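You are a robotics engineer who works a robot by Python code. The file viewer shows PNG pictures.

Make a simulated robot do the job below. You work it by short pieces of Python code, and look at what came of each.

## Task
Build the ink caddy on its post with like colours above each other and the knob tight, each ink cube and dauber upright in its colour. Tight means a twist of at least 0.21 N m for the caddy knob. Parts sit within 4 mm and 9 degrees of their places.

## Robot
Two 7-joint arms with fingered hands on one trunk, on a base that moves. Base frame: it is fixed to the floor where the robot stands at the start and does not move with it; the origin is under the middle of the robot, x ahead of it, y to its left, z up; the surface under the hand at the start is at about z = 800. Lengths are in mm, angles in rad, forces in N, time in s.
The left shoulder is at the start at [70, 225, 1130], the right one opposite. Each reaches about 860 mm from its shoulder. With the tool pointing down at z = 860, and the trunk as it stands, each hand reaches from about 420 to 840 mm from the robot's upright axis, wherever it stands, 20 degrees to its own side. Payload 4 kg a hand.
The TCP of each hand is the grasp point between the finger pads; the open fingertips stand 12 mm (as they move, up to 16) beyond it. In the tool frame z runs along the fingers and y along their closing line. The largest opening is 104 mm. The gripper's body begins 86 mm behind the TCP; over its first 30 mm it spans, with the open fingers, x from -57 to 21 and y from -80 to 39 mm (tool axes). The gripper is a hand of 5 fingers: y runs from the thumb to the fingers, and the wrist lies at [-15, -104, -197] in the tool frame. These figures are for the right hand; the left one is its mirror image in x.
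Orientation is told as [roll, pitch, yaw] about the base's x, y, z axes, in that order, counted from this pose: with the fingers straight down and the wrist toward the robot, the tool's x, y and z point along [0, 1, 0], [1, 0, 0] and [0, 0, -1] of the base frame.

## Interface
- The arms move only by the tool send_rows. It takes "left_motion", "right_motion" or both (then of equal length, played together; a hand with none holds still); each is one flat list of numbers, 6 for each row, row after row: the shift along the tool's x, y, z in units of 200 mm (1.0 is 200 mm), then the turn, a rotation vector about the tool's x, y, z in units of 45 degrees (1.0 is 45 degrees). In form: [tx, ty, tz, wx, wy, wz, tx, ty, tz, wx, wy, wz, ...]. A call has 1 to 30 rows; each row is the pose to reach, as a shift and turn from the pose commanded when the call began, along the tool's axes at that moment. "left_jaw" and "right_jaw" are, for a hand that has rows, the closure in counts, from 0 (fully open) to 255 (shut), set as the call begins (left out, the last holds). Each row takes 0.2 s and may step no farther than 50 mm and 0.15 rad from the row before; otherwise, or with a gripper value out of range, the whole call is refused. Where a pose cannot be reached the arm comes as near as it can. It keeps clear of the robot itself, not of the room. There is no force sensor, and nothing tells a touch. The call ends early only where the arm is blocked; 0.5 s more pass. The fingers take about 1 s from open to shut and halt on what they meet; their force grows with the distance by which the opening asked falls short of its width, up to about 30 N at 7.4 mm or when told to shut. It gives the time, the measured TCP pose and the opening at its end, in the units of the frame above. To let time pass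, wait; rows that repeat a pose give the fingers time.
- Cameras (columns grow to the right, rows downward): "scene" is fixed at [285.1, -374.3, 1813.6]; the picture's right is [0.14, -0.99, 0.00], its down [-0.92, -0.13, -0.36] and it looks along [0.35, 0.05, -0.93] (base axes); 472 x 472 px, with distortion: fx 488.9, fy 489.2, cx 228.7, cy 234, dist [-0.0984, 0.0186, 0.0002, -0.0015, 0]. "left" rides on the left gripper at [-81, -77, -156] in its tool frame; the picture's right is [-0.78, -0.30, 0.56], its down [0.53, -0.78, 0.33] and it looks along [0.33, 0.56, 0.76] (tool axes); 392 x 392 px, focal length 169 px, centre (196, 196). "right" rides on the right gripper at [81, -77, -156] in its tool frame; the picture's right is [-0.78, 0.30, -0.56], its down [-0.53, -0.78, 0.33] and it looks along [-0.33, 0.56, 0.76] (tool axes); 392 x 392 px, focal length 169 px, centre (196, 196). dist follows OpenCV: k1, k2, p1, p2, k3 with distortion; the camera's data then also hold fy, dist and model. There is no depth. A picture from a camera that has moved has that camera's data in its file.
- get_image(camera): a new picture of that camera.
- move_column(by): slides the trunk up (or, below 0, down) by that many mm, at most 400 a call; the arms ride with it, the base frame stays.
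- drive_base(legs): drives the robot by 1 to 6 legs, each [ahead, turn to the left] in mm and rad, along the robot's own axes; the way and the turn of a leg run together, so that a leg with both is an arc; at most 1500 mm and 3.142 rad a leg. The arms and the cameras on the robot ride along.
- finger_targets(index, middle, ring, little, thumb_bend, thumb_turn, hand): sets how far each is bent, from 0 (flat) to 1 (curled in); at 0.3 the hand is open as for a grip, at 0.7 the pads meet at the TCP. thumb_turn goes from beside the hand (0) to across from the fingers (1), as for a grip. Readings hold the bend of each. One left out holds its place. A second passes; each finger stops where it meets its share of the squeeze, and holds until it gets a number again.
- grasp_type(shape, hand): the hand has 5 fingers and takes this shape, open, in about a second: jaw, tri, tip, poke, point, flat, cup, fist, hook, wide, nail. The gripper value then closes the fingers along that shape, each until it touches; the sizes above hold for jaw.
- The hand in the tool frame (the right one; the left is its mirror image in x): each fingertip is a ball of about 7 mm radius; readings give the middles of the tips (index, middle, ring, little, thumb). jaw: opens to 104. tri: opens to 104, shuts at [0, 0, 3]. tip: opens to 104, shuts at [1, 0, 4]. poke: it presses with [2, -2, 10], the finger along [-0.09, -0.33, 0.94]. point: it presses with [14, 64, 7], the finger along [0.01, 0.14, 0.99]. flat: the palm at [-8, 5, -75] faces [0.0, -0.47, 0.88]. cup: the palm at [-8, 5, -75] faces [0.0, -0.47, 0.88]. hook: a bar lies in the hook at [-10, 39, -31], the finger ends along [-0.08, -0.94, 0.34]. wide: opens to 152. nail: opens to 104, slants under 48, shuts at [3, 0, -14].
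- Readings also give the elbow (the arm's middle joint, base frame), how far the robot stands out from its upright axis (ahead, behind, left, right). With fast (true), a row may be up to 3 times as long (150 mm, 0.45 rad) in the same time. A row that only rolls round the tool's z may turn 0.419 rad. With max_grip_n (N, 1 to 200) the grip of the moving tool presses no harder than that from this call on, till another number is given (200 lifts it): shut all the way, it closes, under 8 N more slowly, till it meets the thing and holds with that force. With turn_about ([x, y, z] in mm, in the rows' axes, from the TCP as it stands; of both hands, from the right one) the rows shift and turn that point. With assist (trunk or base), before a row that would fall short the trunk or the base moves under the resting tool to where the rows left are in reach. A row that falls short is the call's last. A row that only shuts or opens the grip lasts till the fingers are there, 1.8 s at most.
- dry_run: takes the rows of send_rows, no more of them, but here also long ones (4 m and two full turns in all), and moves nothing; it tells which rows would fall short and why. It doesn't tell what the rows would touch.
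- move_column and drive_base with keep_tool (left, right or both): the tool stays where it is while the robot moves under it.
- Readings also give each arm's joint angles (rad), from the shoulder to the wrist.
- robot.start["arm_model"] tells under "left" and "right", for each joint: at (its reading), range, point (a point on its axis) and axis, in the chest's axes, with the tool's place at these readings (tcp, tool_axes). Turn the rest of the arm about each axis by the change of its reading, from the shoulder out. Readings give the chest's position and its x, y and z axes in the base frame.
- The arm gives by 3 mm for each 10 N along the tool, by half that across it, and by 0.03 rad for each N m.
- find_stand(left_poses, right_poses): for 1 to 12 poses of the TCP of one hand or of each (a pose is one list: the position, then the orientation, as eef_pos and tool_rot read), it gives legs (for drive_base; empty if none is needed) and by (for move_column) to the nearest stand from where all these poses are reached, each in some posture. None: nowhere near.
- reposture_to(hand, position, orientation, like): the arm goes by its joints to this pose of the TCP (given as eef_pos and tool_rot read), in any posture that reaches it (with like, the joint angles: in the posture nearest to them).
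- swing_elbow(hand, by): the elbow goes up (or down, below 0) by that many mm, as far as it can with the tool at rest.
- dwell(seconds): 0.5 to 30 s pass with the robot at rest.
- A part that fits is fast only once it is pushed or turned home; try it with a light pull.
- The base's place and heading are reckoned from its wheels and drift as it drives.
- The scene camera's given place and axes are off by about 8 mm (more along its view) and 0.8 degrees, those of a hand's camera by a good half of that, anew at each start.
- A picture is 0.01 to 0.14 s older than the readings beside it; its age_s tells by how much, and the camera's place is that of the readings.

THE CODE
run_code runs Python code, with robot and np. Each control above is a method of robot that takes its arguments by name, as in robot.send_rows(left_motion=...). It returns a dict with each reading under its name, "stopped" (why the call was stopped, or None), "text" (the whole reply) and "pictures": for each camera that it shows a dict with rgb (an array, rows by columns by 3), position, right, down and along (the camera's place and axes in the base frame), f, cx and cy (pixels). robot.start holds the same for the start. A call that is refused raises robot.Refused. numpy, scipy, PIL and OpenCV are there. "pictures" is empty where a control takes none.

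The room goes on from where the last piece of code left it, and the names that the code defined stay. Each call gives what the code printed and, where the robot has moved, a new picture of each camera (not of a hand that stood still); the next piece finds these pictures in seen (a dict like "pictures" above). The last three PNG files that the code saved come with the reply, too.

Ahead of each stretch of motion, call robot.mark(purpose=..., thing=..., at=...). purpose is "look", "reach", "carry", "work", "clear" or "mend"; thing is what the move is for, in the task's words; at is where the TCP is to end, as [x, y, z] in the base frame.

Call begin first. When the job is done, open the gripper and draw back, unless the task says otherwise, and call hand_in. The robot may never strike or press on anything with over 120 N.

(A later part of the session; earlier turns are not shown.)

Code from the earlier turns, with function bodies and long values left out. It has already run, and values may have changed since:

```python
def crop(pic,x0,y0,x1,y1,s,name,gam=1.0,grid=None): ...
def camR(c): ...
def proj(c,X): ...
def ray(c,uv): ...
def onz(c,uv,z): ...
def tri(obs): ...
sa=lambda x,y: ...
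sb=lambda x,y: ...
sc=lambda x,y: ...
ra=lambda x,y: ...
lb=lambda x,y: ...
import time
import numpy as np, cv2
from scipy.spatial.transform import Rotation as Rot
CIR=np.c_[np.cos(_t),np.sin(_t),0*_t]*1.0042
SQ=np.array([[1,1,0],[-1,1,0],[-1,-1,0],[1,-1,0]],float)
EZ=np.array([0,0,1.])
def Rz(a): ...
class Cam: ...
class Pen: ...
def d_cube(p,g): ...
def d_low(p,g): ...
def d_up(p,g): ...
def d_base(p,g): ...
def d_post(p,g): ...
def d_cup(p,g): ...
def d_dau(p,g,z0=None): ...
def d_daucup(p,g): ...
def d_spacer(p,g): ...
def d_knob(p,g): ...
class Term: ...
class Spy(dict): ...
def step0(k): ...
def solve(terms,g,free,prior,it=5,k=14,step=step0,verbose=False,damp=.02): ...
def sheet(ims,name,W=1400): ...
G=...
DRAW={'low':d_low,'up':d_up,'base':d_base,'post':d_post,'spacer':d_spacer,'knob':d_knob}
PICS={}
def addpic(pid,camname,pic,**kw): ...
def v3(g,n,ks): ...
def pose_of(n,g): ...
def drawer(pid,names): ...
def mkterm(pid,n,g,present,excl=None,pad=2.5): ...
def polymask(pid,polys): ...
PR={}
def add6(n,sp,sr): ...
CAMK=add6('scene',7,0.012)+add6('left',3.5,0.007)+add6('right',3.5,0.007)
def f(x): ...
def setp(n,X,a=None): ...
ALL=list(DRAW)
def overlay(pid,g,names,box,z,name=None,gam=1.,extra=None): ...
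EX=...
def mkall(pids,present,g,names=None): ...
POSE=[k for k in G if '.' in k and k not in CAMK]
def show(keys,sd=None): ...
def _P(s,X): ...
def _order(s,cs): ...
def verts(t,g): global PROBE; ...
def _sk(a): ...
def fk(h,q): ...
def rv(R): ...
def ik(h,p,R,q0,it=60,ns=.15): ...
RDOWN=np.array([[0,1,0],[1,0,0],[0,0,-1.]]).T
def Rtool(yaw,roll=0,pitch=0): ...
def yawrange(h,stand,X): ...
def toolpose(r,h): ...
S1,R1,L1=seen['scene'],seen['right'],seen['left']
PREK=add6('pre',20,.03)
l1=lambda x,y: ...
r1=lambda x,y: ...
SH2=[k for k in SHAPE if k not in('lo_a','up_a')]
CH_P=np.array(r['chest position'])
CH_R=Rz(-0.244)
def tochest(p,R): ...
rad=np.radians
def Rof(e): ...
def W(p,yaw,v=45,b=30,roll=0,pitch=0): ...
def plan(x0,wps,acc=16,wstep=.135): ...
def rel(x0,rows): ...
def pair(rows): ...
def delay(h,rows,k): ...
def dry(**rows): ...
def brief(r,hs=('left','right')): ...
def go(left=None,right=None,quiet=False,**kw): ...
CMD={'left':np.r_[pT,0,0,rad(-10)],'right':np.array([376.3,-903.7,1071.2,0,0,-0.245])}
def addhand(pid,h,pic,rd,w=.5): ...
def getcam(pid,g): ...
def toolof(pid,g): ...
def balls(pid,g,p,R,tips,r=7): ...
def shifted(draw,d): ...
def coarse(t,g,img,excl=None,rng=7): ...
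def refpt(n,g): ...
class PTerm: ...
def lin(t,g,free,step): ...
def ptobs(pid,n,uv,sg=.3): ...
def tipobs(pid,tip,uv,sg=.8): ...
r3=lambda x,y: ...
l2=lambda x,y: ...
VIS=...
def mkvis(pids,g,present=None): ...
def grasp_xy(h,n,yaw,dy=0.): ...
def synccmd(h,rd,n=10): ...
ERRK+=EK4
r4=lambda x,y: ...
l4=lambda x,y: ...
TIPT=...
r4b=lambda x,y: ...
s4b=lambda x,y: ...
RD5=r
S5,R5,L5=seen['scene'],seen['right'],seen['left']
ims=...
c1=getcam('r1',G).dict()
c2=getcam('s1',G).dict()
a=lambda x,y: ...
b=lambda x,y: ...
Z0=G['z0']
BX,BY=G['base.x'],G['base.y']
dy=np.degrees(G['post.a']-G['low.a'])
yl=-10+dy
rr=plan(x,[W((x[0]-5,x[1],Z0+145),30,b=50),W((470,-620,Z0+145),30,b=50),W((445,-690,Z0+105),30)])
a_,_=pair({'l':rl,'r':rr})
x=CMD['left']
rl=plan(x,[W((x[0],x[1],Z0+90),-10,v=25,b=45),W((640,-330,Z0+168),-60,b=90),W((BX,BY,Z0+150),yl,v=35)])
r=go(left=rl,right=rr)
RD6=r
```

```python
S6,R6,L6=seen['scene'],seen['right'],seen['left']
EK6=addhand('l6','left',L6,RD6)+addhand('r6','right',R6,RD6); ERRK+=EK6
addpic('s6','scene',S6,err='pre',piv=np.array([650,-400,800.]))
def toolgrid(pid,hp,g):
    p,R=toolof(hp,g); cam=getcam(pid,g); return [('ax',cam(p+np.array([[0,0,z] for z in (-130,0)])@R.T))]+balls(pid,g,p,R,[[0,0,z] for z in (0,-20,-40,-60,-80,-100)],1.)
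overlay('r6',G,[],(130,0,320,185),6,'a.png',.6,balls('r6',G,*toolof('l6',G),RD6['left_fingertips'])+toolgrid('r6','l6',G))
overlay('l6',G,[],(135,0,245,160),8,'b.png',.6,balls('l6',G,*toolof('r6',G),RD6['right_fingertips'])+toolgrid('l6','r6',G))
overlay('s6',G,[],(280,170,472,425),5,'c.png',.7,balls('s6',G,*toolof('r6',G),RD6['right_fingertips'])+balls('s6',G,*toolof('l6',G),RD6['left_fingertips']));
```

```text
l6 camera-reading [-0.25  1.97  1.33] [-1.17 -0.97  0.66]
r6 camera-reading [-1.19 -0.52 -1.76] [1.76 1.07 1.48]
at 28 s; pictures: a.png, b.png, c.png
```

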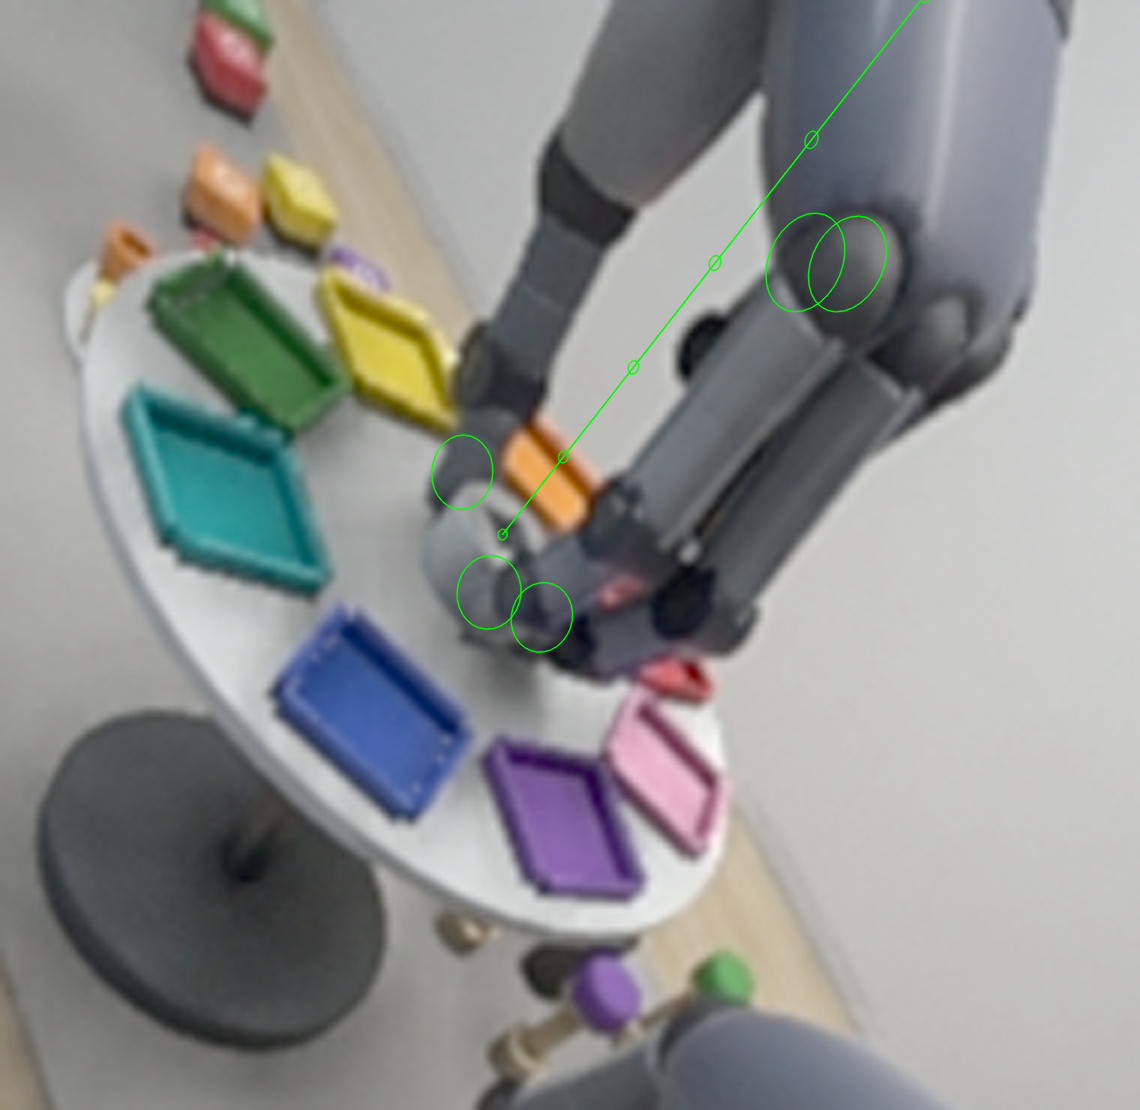

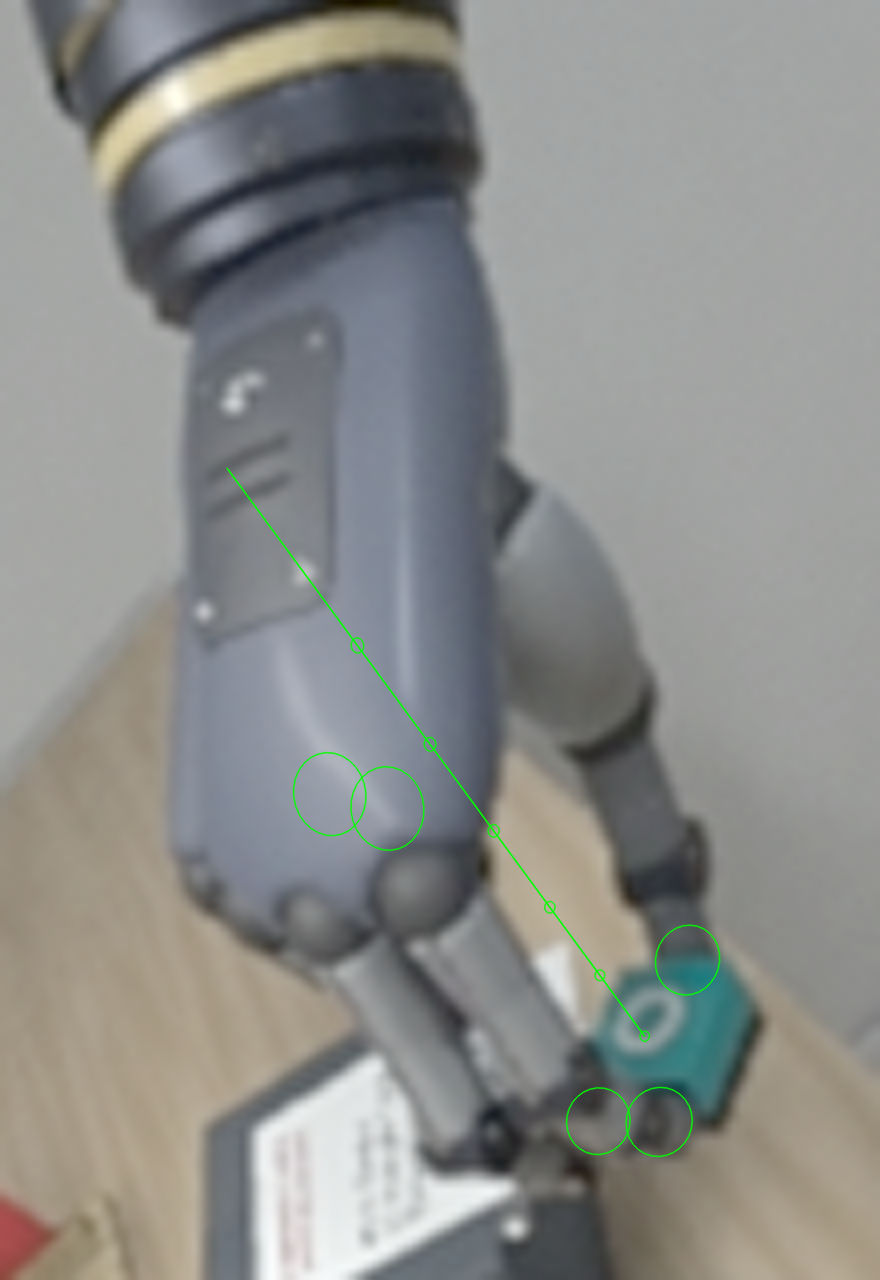

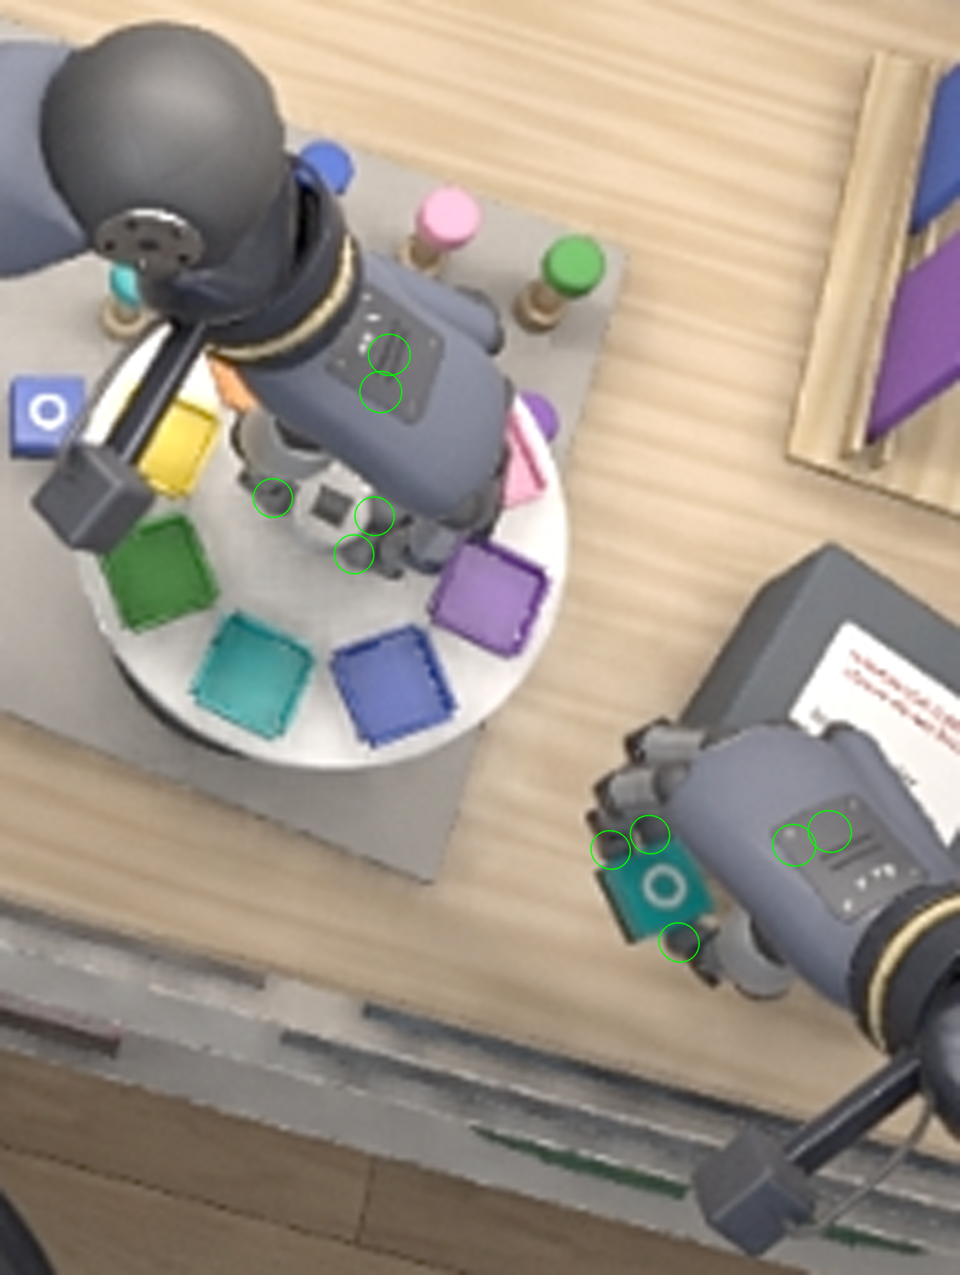

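```python
r6=lambda x,y:np.array([130+x/6,y/6]); l6=lambda x,y:np.array([135+x/8,y/8]); s6=lambda x,y:np.array([280+x/5,170+y/5])
# each view as a camera in the right hand's tool frame (left mirrored)
def toolray(pid,hp,uv):
    p,R=toolof(hp,G); c=getcam(pid,G); d=ray(c.dict(),uv)[0]; o=(c.p-p)@R; d=d@R
    m=np.array([-1,1,1]) if PICS[hp]['cam']=='left' else np.ones(3)
    return o*m,d*m
def tri2(rs):
    A=np.zeros((3,3));b=np.zeros(3)
    for o,d in rs: M=np.eye(3)-np.outer(d,d);A+=M;b+=M@o
    X=np.linalg.solve(A,b); return X.round(0),[round(float(np.linalg.norm(np.cross(X-o,d))),1) for o,d in rs]
ownR=lambda x,y:toolray('r6','r6',np.array([165+(x-604)/8,170+y/8])); ownL=lambda x,y:toolray('l6','l6',np.array([160+x/8,170+y/8]))
A_=lambda x,y:toolray('r6','l6',r6(x,y)); B_=lambda x,y:toolray('l6','r6',l6(x,y)); SL=lambda x,y:toolray('s6','l6',s6(x,y)); SR=lambda x,y:toolray('s6','r6',s6(x,y))
F={'iMCP':[A_(850,275),B_(425,890),SL(470,495),SR(690,790)],'mMCP':[A_(940,340),B_(325,925)],'rMCP':[B_(240,915)],
'iPIP':[A_(640,515),B_(560,1085),ownR(1010,150),ownL(200,150),SR(615,795)],'mPIP':[A_(705,610),B_(465,1135),SR(650,745)],
'iDIP':[A_(520,615),ownL(305,250),ownR(895,245),B_(625,1130)],
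'tIP':[A_(500,375),B_(668,860),ownR(845,640),ownL(375,615)],'tMCP':[A_(590,195),B_(612,730),ownR(985,690),ownL(225,660)],'tCMC':[B_(500,530),toolray('r4','r4',r4(680,440))],
'cam':[SL(90,495),SR(755,1195),(np.array([81,-77,-156.]),np.array([-.33,.56,.76]))]}
for k,v in F.items():
    if len(v)>1: print(k,tri2(v))
o,d=A_(712,350)
for x in(-24,-28): print('ring blob',o+d*(x-o[0])/d[0])
o,d=A_(680,385)
for x in(-24,-28): print('ring low edge',o+d*(x-o[0])/d[0])
print(o,d)
```

```text
iMCP (array([  6.,  28., -77.]), [0.8, 3.6, 5.4, 2.6])
mMCP (array([ -6.,  38., -81.]), [1.7, 1.7])
iPIP (array([ 13.,  34., -32.]), [2.4, 1.1, 0.9, 3.9, 1.9])
mPIP (array([ -9.,  45., -30.]), [1.0, 1.1, 1.4])
iDIP (array([11., 27., -5.]), [1.9, 2.2, 2.1, 2.3])
tIP (array([  4., -29., -15.]), [4.1, 2.3, 1.4, 4.6])
tMCP (array([  3., -36., -44.]), [4.0, 0.2, 2.2, 3.0])
tCMC (array([ 11., -27., -94.]), [1.9, 1.9])
cam (array([  83.,  -86., -168.]), [1.8, 1.7, 3.5])
ring blob [-24.    -6.93 -46.15]
ring blob [-28.   -10.04 -44.93]
ring low edge [-24.    -7.5  -37.86]
ring low edge [-28.   -10.62 -36.49]
[ 189.55  159.06 -110.87] [-0.76 -0.59  0.26]
at 28 s; pictures: none, as the robot has not moved
```

```python
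src7=r'''
def handcaps(h,tips,open_rl=False):
    """capsules (a,b,r,name) in the tool frame"""
    m=np.array([-1,1,1.]) if h=='left' else np.ones(3); T=np.array(tips,float)*m; C=[]
    def fing(n,mcp,tip,x):
        o=np.clip((tip[1]-18.5)/40,-.4,1.6)
        pip=np.array([x,(35 if n=='i' else 44)+o*20,-31-o*6]); dip=np.array([x,tip[1]+10-o*6,tip[2]-10-o*5])
        C.extend([(mcp,pip,9,n+'1'),(pip,dip,8,n+'2'),(dip,tip,6.5,n+'3')])
    fing('i',np.array([8,27,-77.]),T[0],T[0][0]+2); fing('m',np.array([-8,35,-79.]),T[1],T[1][0]-1)
    for n,mcp,pip,dip,t in (('r',[-26,30,-80],[-26,18,-37],[-26,-8,-46],T[2]),('l',[-44,20,-84],[-43,10,-48],[-40,-10,-52],T[3])):
        mcp,pip,dip=map(lambda v:np.array(v,float),(mcp,pip,dip))
        if t[1]>15:
            pip=mcp+(t-mcp)*.53+[0,7,-3]; dip=mcp+(t-mcp)*.82+[0,4,-2]
        C.extend([(mcp,pip,9,n+'1'),(pip,dip,8,n+'2'),(dip,t,6.5,n+'3')])
    o=(-T[4][1]-20.5)/39; ip=np.array([1,T[4][1]-9+o*5,-14]); mcp=np.array([3,-36-o*18,-44-o*4]); cmc=np.array([4,-30,-88.])
    C+=[(ip,T[4],8,'t3'),(mcp,ip,9.5,'t2'),((cmc+mcp)/2,mcp+(cmc-mcp)*.2,16,'t1'),(cmc,(cmc+mcp)/2,17,'t0')]
    for a,b in (([7,22,-84],[2,-45,-122]),([-14,28,-86],[-15,-45,-122]),([-42,16,-90],[-34,-45,-122])): C.append((np.array(a,float),np.array(b,float),15,'palm'))
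    C+=[(np.array([-15,-66,-146.]),np.array([-15,-104,-197.]),42,'wrist'),(np.array([83,-84,-166.]),np.array([84,-86,-170.]),22,'cam'),(np.array([83,-86,-170.]),np.array([-15,-86,-170.]),9,'bar')]
    return [(a*m,b*m,r,n) for a,b,r,n in C]
def worldcaps(h,p,R,tips,elbow=None):
    C=[(p+R@a,p+R@b,r,n) for a,b,r,n in handcaps(h,tips)]
    if elbow is not None:
        w=p+R@np.array([15 if h=='left' else -15,-104,-197.]); el=np.array(elbow,float); sh=CH_P+CH_R@[70,225 if h=='left' else -225,0]
        C+=[(w,w+(el-w)*.1,46,'fore'),(w,el,45,'fore'),(el,sh,55,'upper')]
    return C
def capmask(pid,g,caps,grow=2.):
    cam=getcam(pid,g); M=np.zeros(PICS[pid]['img'].shape[:2],np.uint8)
    for a,b,r,n in caps:
        P_=[]
        for u in np.linspace(0,1,5):
            c=a+(b-a)*u; d=c-cam.p; L=np.linalg.norm(d); d=d/L; rr=r+grow
            if L<rr*1.15: continue
            e1=np.cross(d,[.3,.1,1.]); e1/=np.linalg.norm(e1); e2=np.cross(d,e1); X=c+rr*L/np.sqrt(L*L-rr*rr)*(CIR[:,:1]*e1+CIR[:,1:2]*e2)
            q=(X-cam.p)@cam.R; X=X[q[:,2]>.3*np.linalg.norm(q,axis=1)] if cam.d is None else X[q[:,2]>.75*np.linalg.norm(q,axis=1)]
            if len(X): P_.append(cam(X))
        if P_ and sum(map(len,P_))>2: cv2.fillPoly(M,[np.round(cv2.convexHull(np.vstack(P_).astype(np.float32))[:,0]*16-8).astype(np.int32)],1,shift=4)
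    return M>0
def robomask(pid,g,rd,grow=2.):
    caps=[]
    for h in ('left','right'):
        own=PICS[pid]['cam']==h; p,R=toolof(pid,g) if own else toolpose(rd,h)
        C=worldcaps(h,p,R,rd[h+'_fingertips'],None if own else rd[h+'_elbow'])
        caps+=[c for c in C if not(own and c[3] in('cam','bar','wrist'))]
    return capmask(pid,g,caps,grow)
def kind(n): return n.split('@')[0]
def pose_of(n,g):
    b='base' if n=='post' else n
    R=Rz(g[n+'.a'] if n+'.a' in g else 0)
    if n+'.tx' in g: R=Rot.from_rotvec([g[n+'.tx'],g[n+'.ty'],0]).as_matrix()@R
    return np.array([g[b+'.x'],g[b+'.y'],g[n+'.z'] if n+'.z' in g else g['z0']]),R
def drawer(pid,names):
    def draw(g):
        cam=getcam(pid,g); out=[]
        for n in names:
            o,R=pose_of(n,g); p=Pen(cam,o,R,n); drawfn(n)(p,g); out+=p.out
        return out
    return draw
FN={}; LAY={}
def drawfn(n): return FN.get(n) or DRAW[kind(n)]
def mkterm(pid,n,g,present,excl=None,pad=2.5):
    cam=getcam(pid,g); foc=[n]+(['post'] if n=='base' and 'post' in present else [])
    def bb(m):
        o,R=pose_of(m,g); q=(o-cam.p)@cam.R
        if q[2]<.45*np.linalg.norm(q): return None
        p=Pen(cam,o,R,m); drawfn(m)(p,g); A=np.vstack([uv for l,uv in p.out]); return cv2.convexHull(A.astype(np.float32))[:,0]
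    B={m:bb(m) for m in present}
    if B[n] is None: return None
    def near(a,b):
        return a is not None and b is not None and (min(-cv2.pointPolygonTest(a,(float(u),float(v)),True) for u,v in b)<5 or min(-cv2.pointPolygonTest(b,(float(u),float(v)),True) for u,v in a)<5)
    names=[m for m in present if m in foc or any(near(B[f],B[m]) for f in foc)]
    names.sort(key=lambda m:(LAY.get(m,0 if m in('low','up','base') else 1),-np.linalg.norm(pose_of(m,g)[0][:2]-cam.p[:2])))
    return Term(PICS[pid]['img'],drawer(pid,names),g,[f+'/' for f in foc],pad=pad,excl=excl,sig='sig_'+PICS[pid]['cam'],name=pid+':'+n)
def setfree(n,o,R,lay=5,g=None):
    g=G if g is None else g
    z=R[:,2]; ax=np.cross(EZ,z); s=np.linalg.norm(ax); t=ax/s*np.arcsin(min(s,1)) if s>1e-9 else ax*0
    Y=Rot.from_rotvec(-t).as_matrix()@R
    g.update({n+'.x':o[0],n+'.y':o[1],n+'.z':o[2],n+'.a':np.arctan2(Y[1,0],Y[0,0]),n+'.tx':t[0],n+'.ty':t[1]}); LAY[n]=lay
    return [n+'.'+k for k in ('x','y','z','a','tx','ty')]
def intool(tp,op): return (op[0]-tp[0])@tp[1],tp[1].T@op[1]
def fromtool(tp,ip): return tp[0]+tp[1]@ip[0],tp[1]@ip[1]
def showmask(pid,box,z):
    x0,y0,x1,y1=box; im=overlay(pid,G,[],box,z,None,.7); M=cv2.resize(EX[pid][y0:y1,x0:x1].astype(np.uint8),None,fx=z,fy=z,interpolation=cv2.INTER_NEAREST)
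    im[cv2.dilate(M,np.ones((3,3)))!=M]=(255,0,0); return im
'''
open('vis5.py','w').write(src7); exec(src7)
for p in ('l6','r6','s6'): EX[p]=robomask(p,G,RD6)
ipL=intool(toolpose(RD5,'left'),pose_of('low',G)); ipR=intool(toolpose(RD5,'right'),pose_of('c_teal',G))
K6=setfree('low@6',*fromtool(toolof('l6',G),ipL))+setfree('c_teal@6',*fromtool(toolof('r6',G),ipR),6)
sheet([showmask('r6',(130,0,320,300),3),showmask('l6',(100,0,330,330),3),showmask('s6',(80,150,472,425),3)],'a.png')
sheet([overlay('r6',G,['low@6','base','c_teal@6'],(130,30,270,250),5),overlay('l6',G,['low@6','c_teal@6','c_blue','d_teal','d_orange'],(140,110,300,360),4)],'b.png')
```

```text
at 28 s; pictures: a.png, b.png
```

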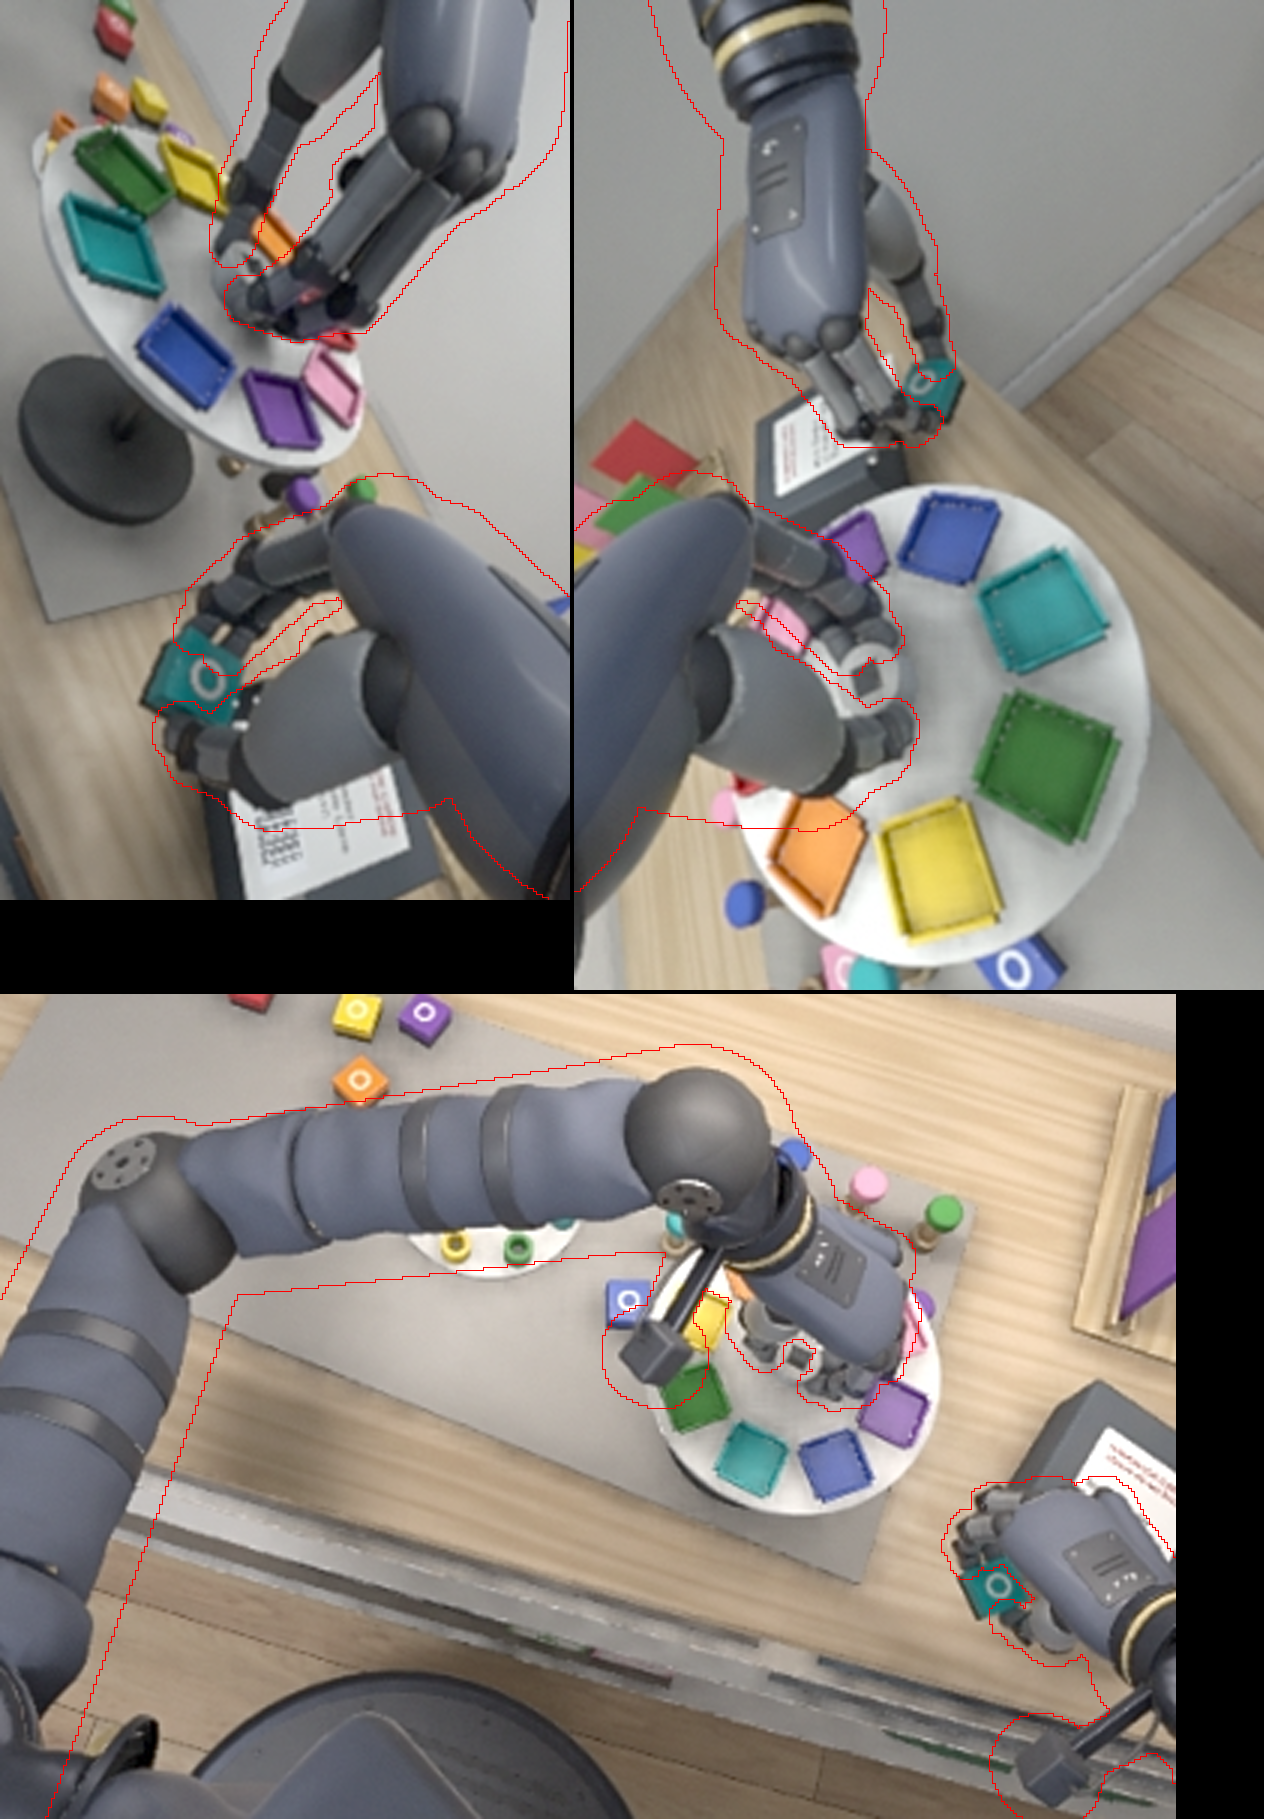

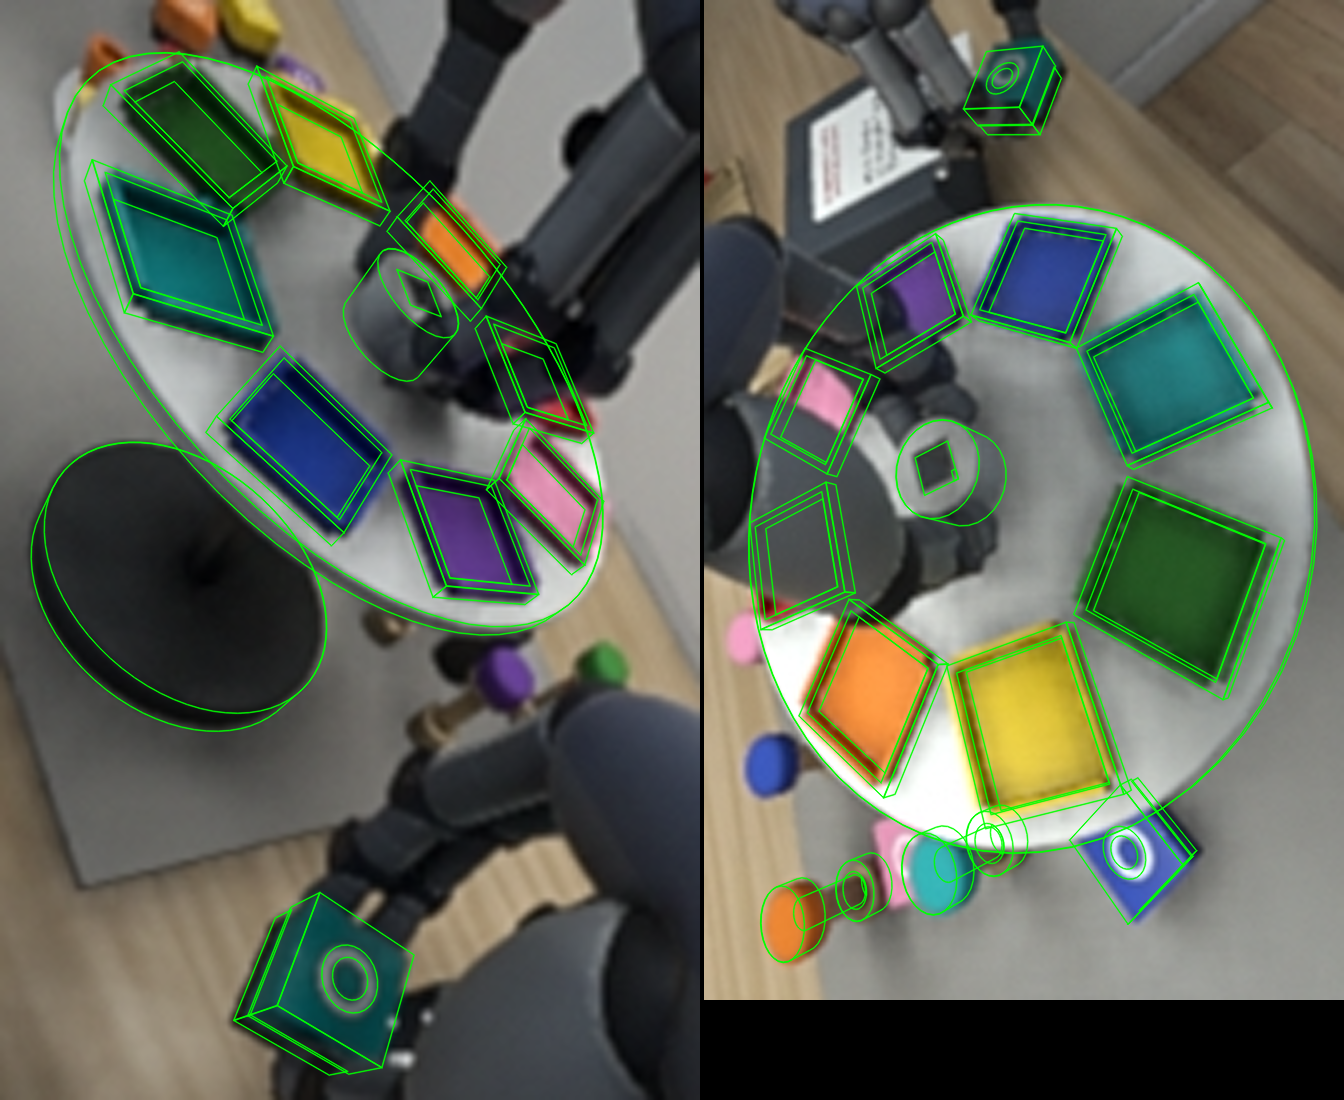

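```python
src8=r'''
def _box(s,l,c,h,z0,z1,a=0,top=True):
    hx,hy=(h,h) if np.isscalar(h) else h
    q=(SQ*[hx,hy,0])@Rz(a).T+[c[0],c[1],0]; A=s.P(q+EZ*z0); B=s.P(q+EZ*z1); cc=np.array([c[0],c[1],0])
    for i in range(4):
        j=(i+1)%4; m=(q[i]+q[j])/2
        if (m-cc)@(s.eye-m)>0: s.add(l+'s%d'%i,np.array([A[i],A[j],B[j],B[i]]))
    if top and s.eye[2]>z1: s.add(l+'t',B)
    return B
Pen.box=_box
def d_pocket(p,g,i):
    t=g['lo_t']; a=i*np.pi/4; c=(g['lo_r']*np.cos(a),g['lo_r']*np.sin(a)); l='p%d'%i
    B1=p.box(l,c,(g['lo_ho'],g['lo_hl']),t,t+g['lo_w'],a,False); B2=p.box(l,c,(g['lo_hl'],g['lo_ho']),t,t+g['lo_w'],a,False)
    p.add(l+'t',B1); p.add(l+'t',B2)
    p.hole(l,SQ@Rz(a).T*g['lo_hi']+[c[0],c[1],0],t,t+g['lo_w'])
def d_low(p,g):
    t=g['lo_t']; p.cyl('d',(0,0),g['lo_R'],0,t)
    cs=[(np.cos(i*np.pi/4)*66,np.sin(i*np.pi/4)*66) for i in range(8)]+[(0,0)]
    for i in p.order(cs):
        if i<8: d_pocket(p,g,i)
        else: p.cyl('h',(0,0),g['hub_r'],t,g['lo_hz']); p.hole('h',SQ@Rz(g['lo_a']).T*g['hole_h'],0,g['lo_hz'])
DRAW['low']=d_low
'''
open('vis6.py','w').write(src8); exec(src8)
G['lo_hl']=16.3; PR['lo_hl']=(16.3,1); SH2.append('lo_hl')
PRES={p:ALL for p in VIS}
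st6=[n for n in ALL if n not in('low','c_teal')]+['low@6','c_teal@6']
VIS['l6']=['low@6','c_teal@6','c_blue','d_teal','d_orange','d_blue','up']; VIS['r6']=['low@6','c_teal@6','base','d_purple','c_orange','c_yellow','c_red','c_green']; VIS['s6']=['low@6','c_teal@6','d_green','d_pink','c_blue','c_red','c_green','knob','c_yellow','c_purple']
for p in('l6','r6','s6'): PRES[p]=st6
def mkvis(pids,g):
    T=[]
    for p in pids: T+=mkall([p],PRES[p],g,VIS[p])
    return T
t0=time.time()
T=mkvis(['l6','r6','s6'],G); solve(T,G,K6+EK6,PR,it=4,verbose=True,damp=.001)
FREE=SH2+POSE+CAMK+PREK+ERRK+K6
T=mkvis(list(VIS),G); sd=solve(T+TIPT,G,FREE,PR,it=3,verbose=True,damp=.001); print(time.time()-t0)
show(SH2,sd);show(['base.x','base.y','post.a','d_red.x','d_red.y']+K6,sd);show(CAMK+PREK,sd);show(EK6)
print([(t.name,t.f(G).round(1).tolist()) for t in TIPT])
for h,pp,n in (('left','l6','low@6'),('right','r6','c_teal@6')):
    print(h,'tool',toolof(pp,G)[0],'cmd',CMD[h][:3],'in tool',intool(toolof(pp,G),pose_of(n,G))[0])
```

```text
rms 13.4 step 4.18
rms 12.1 step 2.36
rms 10.84 step 2.38
rms 9.96 step 1.17
rms 7.89 step 2.31
rms 7.87 step 2.81
rms 7.84 step 1.15
234.11192798614502
z0 807.44±0.85, cu_h 14.75±0.02, cu_hb 14.30±0.03, cu_zb 7.73±0.09, cu_z 20.92±0.05, cu_r1 7.75±0.02, cu_r0 4.96±0.03, lo_t 4.70±0.05, lo_R 91.98±0.09, lo_r 66.09±0.07, lo_ho 18.45±0.02, lo_hi 15.93±0.02, lo_w 5.07±0.03, hub_r 14.04±0.04, lo_hz 20.57±0.07, hole_h 5.92±0.04, up_t 4.31±0.05, up_R 72.31±0.07, up_r 58.13±0.06, so_ro 10.16±0.02, so_ri 6.27±0.02, so_z 22.20±0.05, up_hz 15.99±0.08, ba_R 59.49±0.07, ba_t 15.76±0.08, po_h 5.69±0.04, po_z 96.20±0.16, st_r 3.39±0.06, st_z 110.71±0.15, cp_ro 10.84±0.05, cp_ri 6.69±0.11, cp_z 13.09±0.11, da_r 5.31±0.06, da_R 11.82±0.03, da_z0 46.67±0.12, da_z 58.64±0.11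, sp_ro 13.03±0.06, sp_ri 8.37±0.11, sp_z 43.41±0.22, kn_r 9.74±0.20, kn_R 15.54±0.11, kn_z0 13.89±0.41, kn_z 25.15±0.29, sig_scene 0.53±0.01, sig_left 0.72±0.01, sig_right 0.68±0.00, lo_hl 15.62±0.03
base.x 552.44±0.43, base.y -545.51±0.35, post.a -18.29±0.55, d_red.x 648.20±0.49, d_red.y -589.60±0.38, low@6.x 556.51±0.43, low@6.y -546.96±0.35, low@6.z 936.20±0.80, low@6.a -18.75±0.05, low@6.tx 0.24±0.03, low@6.ty -0.62±0.03, c_teal@6.x 443.83±0.47, c_teal@6.y -688.02±0.43, c_teal@6.z 892.24±0.83, c_teal@6.a 28.36±0.20, c_teal@6.tx -0.54±0.22, c_teal@6.ty 0.68±0.34
scene.x 1.55±0.83, scene.y 5.39±0.81, scene.z 8.43±0.92, scene.rx -0.48±0.04, scene.ry -0.31±0.04, scene.rz -0.22±0.07, left.x -2.20±0.44, left.y -0.12±0.39, left.z -3.57±0.74, left.rx -0.20±0.05, left.ry 0.24±0.04, left.rz 0.06±0.05, right.x -4.88±0.39, right.y -0.41±0.39, right.z -5.76±0.77, right.rx 0.19±0.05, right.ry 0.15±0.04, right.rz 0.31±0.05, pre.x 1.29±0.55, pre.y -0.16±0.56, pre.z 0.21±0.26, pre.rx 0.00±0.03, pre.ry 0.02±0.03, pre.rz -0.19±0.06
el6.x 0.82, el6.y -0.39, el6.z 0.20, el6.rx -0.07, el6.ry 0.10, el6.rz -0.10, er6.x -0.29, er6.y -0.65, er6.z 0.25, er6.rx -0.04, er6.ry -0.08, er6.rz -0.03
[('r3:tip', [-0.2, 0.3]), ('r3:tip', [0.2, 0.5]), ('r3:tip', [0.7, 0.3]), ('r4:tip', [-0.4, 0.3]), ('r4:tip', [0.2, 0.2]), ('l4:tip', [0.4, -0.7]), ('l4:tip', [0.1, -0.8]), ('l4:tip', [-0.5, -0.2])]
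left tool [ 555.34 -546.77  955.73] cmd [ 553.13 -546.37  956.85] in tool [ 1.25 -0.14 19.52]
right tool [ 444.94 -688.62  909.71] cmd [ 445.   -690.    911.85] in tool [ 1.11 -0.65 17.47]
at 28 s; pictures: none, as the robot has not moved
```

```python
src9=r'''
def cmdpose(h): return CMD[h][:3].copy(),Rof(CMD[h][3:])
def eul(R,near):
    e=Rot.from_matrix(R@RDOWN.T).as_euler('xyz'); e[2]+=2*np.pi*np.round((near-e[2])/(2*np.pi)); return e
def cmd_for(h,op,o,R,base=None):
    """the command that puts a held thing (now at op) to the pose o,R"""
    ip=intool(base or cmdpose(h),op); Rt=R@ip[1].T; return np.r_[o-Rt@ip[0],eul(Rt,CMD[h][5])]
def WX(x,v=45,b=30,dz=0): return dict(x=np.array(x,float)+[0,0,dz,0,0,0],v=v,b=b)
PIV=np.array([650,-400,800.]); SNAP={}
def snap(tag,rd,cams=('left','right','scene')):
    ks=[]; ids=[]
    for c in cams:
        pic=robot.get_image(camera=c)['pictures'][c]; pid=c[0]+tag; ids.append(pid)
        if c=='scene': addpic(pid,c,pic,err='pre',piv=PIV)
        else: ks+=addhand(pid,c,pic,rd)
        EX[pid]=robomask(pid,G,rd)
    SNAP[tag]=dict(rd=rd,ks=ks,cmd={h:CMD[h].copy() for h in CMD}); return ks
def quick(vis,present,keys,it=4,extra=[]):
    for p in vis: VIS2[p]=vis[p]; PRES[p]=list(present)
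    T=[]
    for p in vis: T+=mkall([p],present,G,vis[p])
    sd=solve(T+extra,G,keys,PR,it=it,damp=.001); print(' '.join('%s:%.0f'%(t.name,t.rms) for t in T)); return sd
VIS2={}
'''
open('vis7.py','w').write(src9); exec(src9)
Z0=G['z0']; BX,BY=G['base.x'],G['base.y']
op=pose_of('low@6',G); ipL=intool(toolof('l6',G),op)
x1=cmd_for('left',op,np.array([BX,BY,Z0+G['po_z']+3.5]),Rz(G['post.a'])); print(x1-CMD['left'])
rl=plan(CMD['left'],[WX(x1,v=12,b=5,dz=19),WX(x1,v=8)],acc=8); print(len(rl))
robot.mark(purpose='carry',thing='lower tray onto the post',at=list(map(float,x1[:3])))
r=go(left=rl); RD7=r
ks=snap('7',r); K=setfree('low@7',*fromtool(toolof('l7',G),ipL)); st=[n for n in ALL if n not in('low','c_teal')]+['low@7']
t0=time.time()
sd=quick({'l7':['low@7','d_orange','d_blue','up','d_teal'],'r7':['low@7','base','d_purple','c_orange','c_yellow'],'s7':['low@7']},st,K+ks); show(K+ks,sd); print(time.time()-t0)
print('offset',pose_of('low@7',G)[0]-[BX,BY,Z0+G['po_z']],'tool-cmd',toolof('l7',G)[0]-CMD['left'][:3],'in tool',intool(toolof('l7',G),pose_of('low@7',G))[0])
```

```text
[ -3.85   1.51 -29.03  -0.01  -0.01   0.01]
5
t 29.3 stopped: None chest z 1129.5
  left [549.5, -543.9, 928.2] err [0.22 0.95 0.38] rot err mrad [0. 3. 0.] gap 17.9 bend [0.64, 0.63, 1.0, 1.0, 0.61, 1.0] 
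     tips [[-8.9, 14.4, 3.5], [7.8, 17.1, 4.1], [-0.3, -19.8, 2.8]] q [1.169, 0.237, -1.091, 1.688, 1.381, -1.342, -0.267]
l7 camera-reading [ 1.55  0.6  -0.44] [-0.59  1.49  1.56]
r7 camera-reading [-1.18 -0.64 -1.75] [1.7  1.   1.45]
l7:low@7:14 l7:d_orange:8 l7:d_blue:8 l7:up:8 l7:d_teal:8 r7:low@7:12 r7:base:9 r7:d_purple:9 r7:c_orange:8 r7:c_yellow:8 s7:low@7:13
low@7.x 551.98±0.05, low@7.y -544.26±0.04, low@7.z 908.49±0.09, low@7.a -18.22±0.02, low@7.tx 0.19±0.03, low@7.ty -0.05±0.03, el7.x 0.62±0.05, el7.y -0.45±0.05, el7.z 0.03±0.08, el7.rx -0.02±0.02, el7.ry 0.12±0.02, el7.rz -0.07±0.01, er7.x 0.41±0.10, er7.y -0.43±0.07, er7.z -0.27±0.15, er7.rx 0.05±0.02, er7.ry 0.00±0.03, er7.rz -0.02±0.02
26.016008377075195
offset [-0.46  1.25  4.86] tool-cmd [1.63 0.81 0.2 ] in tool [ 1.31 -0.15 19.51]
at 29 s; pictures: scene, left
```

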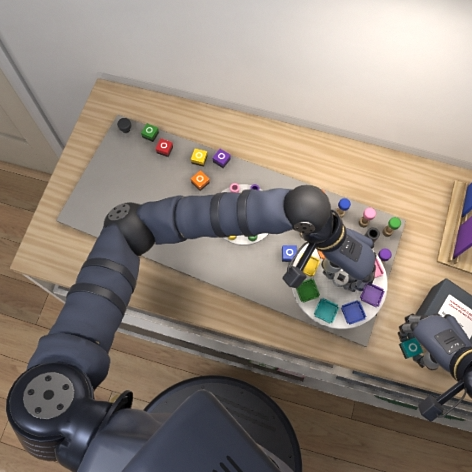

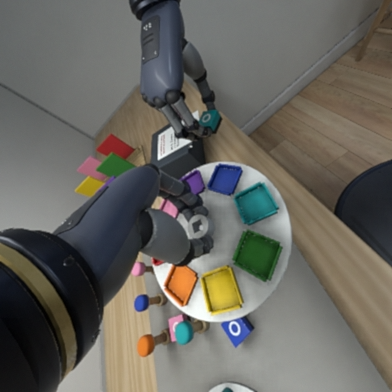

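```python
x=CMD['left'].copy(); x[:2]+=[.5,-1.3]
rows=np.array([x-[0,0,d,0,0,0] for d in (1.5,4,7,10)])
r=go(left=rows); RD8=r
ipL=intool(toolof('l7',G),pose_of('low@7',G))
ks=snap('8',r); K=setfree('low@8',*fromtool(toolof('l8',G),ipL)); st=[n for n in ALL if n not in('low','c_teal')]+['low@8']
sd=quick({'l8':['low@8','d_orange','d_blue','up','d_teal'],'r8':['low@8','base','d_purple','c_orange','c_yellow'],'s8':['low@8']},st,K+ks); show(K+ks,sd)
print('offset',pose_of('low@8',G)[0]-[BX,BY,Z0+G['po_z']],'tool-cmd',toolof('l8',G)[0]-CMD['left'][:3],'in tool',intool(toolof('l8',G),pose_of('low@8',G))[0])
crop(PICS['l8']['pic'],170,195,225,260,12,'a.png',.7)
```

```text
t 30.6 stopped: None chest z 1129.5
  left [551.3, -546.4, 917.2] err [ 1.52 -0.25 -0.62] rot err mrad [0. 5. 0.] gap 17.8 bend [0.64, 0.63, 1.0, 1.0, 0.62, 1.0] 
     tips [[-8.9, 14.4, 3.5], [8.6, 15.9, 4.5], [-0.3, -19.8, 2.8]] q [1.152, 0.237, -1.1, 1.679, 1.368, -1.328, -0.281]
l8 camera-reading [ 1.45  2.12 -1.1 ] [-1.82  3.55 -0.03]
r8 camera-reading [-1.27 -0.54 -1.75] [1.7  0.96 1.45]
l8:low@8:15 l8:d_orange:8 l8:d_blue:8 l8:up:10 l8:d_teal:8 r8:low@8:11 r8:base:8 r8:d_purple:8 r8:c_orange:7 r8:c_yellow:7 s8:low@8:14
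low@8.x 552.87±0.05, low@8.y -545.61±0.04, low@8.z 897.37±0.09, low@8.a -18.60±0.02, low@8.tx 0.54±0.03, low@8.ty 0.43±0.03, el8.x -0.02±0.05, el8.y -0.09±0.05, el8.z 0.30±0.09, el8.rx -0.01±0.02, el8.ry 0.07±0.02, el8.rz -0.02±0.01, er8.x 0.57±0.10, er8.y -0.40±0.07, er8.z -1.01±0.16, er8.rx 0.07±0.02, er8.ry -0.09±0.03, er8.rz -0.02±0.02
offset [ 0.43 -0.1  -6.27] tool-cmd [ 2.36  0.79 -0.86] in tool [ 0.99 -0.01 19.58]
at 31 s; pictures: scene, left, a.png
```

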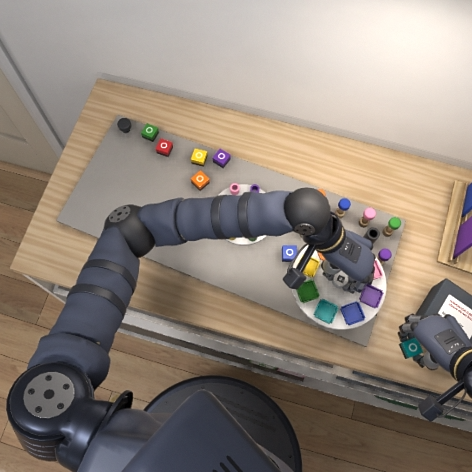

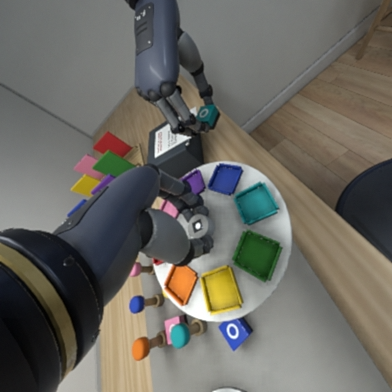

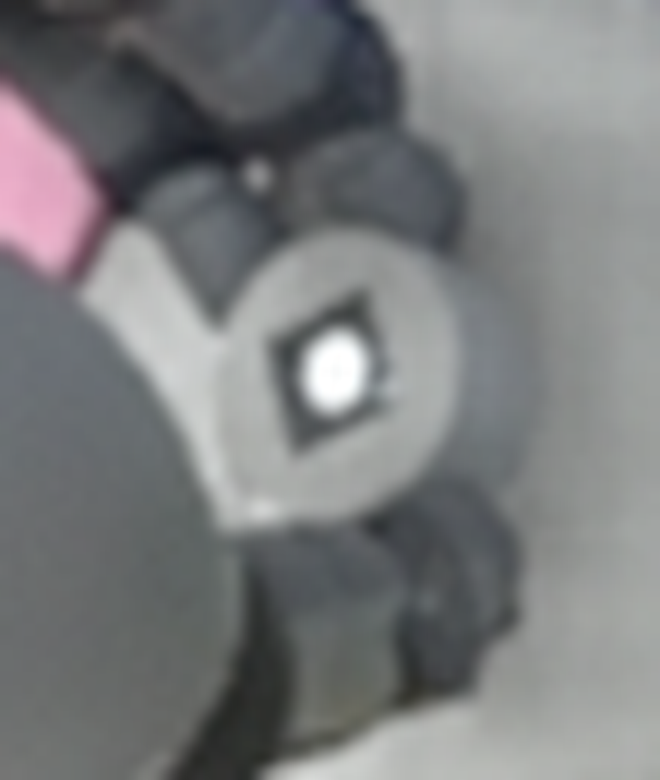

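```python
drop=G['low@8.z']-(Z0+G['ba_t'])-1.0; print(drop)
x=CMD['left'].copy(); x[2]-=drop; x[0]-=.3; x[4]-=rad(.3); x[3]-=rad(.3)
rl=plan(CMD['left'],[WX(x,v=11)],acc=5); print(len(rl))
r=go(left=rl); RD9=r
ipL=intool(toolof('l8',G),pose_of('low@8',G))
ks=snap('9',r); K=setfree('low@9',*fromtool(toolof('l9',G),ipL),lay=.5); st=[n for n in ALL if n not in('low','c_teal')]+['low@9']
sd=quick({'l9':['low@9','d_orange','d_blue','c_blue','d_teal'],'r9':['low@9','d_purple','c_orange','c_yellow','d_red'],'s9':['low@9']},st,K+ks); show(K+ks,sd)
print('offset',pose_of('low@9',G)[0]-[BX,BY,Z0+G['ba_t']],'tool-cmd',toolof('l9',G)[0]-CMD['left'][:3],'in tool',intool(toolof('l9',G),pose_of('low@9',G))[0])
crop(PICS['r9']['pic'],120,40,290,200,7,'a.png',.7)
```

```text
73.1706809632567
9
t 32.6 stopped: None chest z 1129.5
  left [550.8, -547.0, 845.0] err [ 1.32 -0.85  0.35] rot err mrad [6. 0. 2.] gap 17.5 bend [0.64, 0.64, 1.0, 1.0, 0.62, 1.0] 
     tips [[-9.4, 13.7, 4.2], [9.5, 15.3, 3.5], [-0.3, -19.8, 2.8]] q [1.028, 0.253, -1.161, 1.648, 1.285, -1.22, -0.361]
l9 camera-reading [1.   1.34 1.05] [-0.08 -0.39 -0.93]
r9 camera-reading [-1.19 -0.58 -1.76] [1.4  1.1  1.47]
l9:low@9:13 l9:d_orange:11 l9:d_blue:16 l9:c_blue:9 l9:d_teal:9 r9:low@9:14 r9:d_purple:8 r9:c_orange:9 r9:c_yellow:7 r9:d_red:20 s9:low@9:12
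low@9.x 551.83±0.05, low@9.y -545.62±0.03, low@9.z 825.83±0.08, low@9.a -17.76±0.02, low@9.tx -0.13±0.05, low@9.ty -0.04±0.04, el9.x -0.62±0.05, el9.y 0.83±0.03, el9.z 0.13±0.08, el9.rx -0.16±0.03, el9.ry 0.01±0.03, el9.rz -0.07±0.02, er9.x -0.46±0.13, er9.y -0.33±0.10, er9.z 0.66±0.19, er9.rx 0.00±0.03, er9.ry 0.03±0.04, er9.rz -0.08±0.02
offset [-0.61 -0.11  2.63] tool-cmd [1.21 0.67 1.01] in tool [ 1.3  -0.43 19.81]
at 33 s; pictures: scene, left, a.png
```

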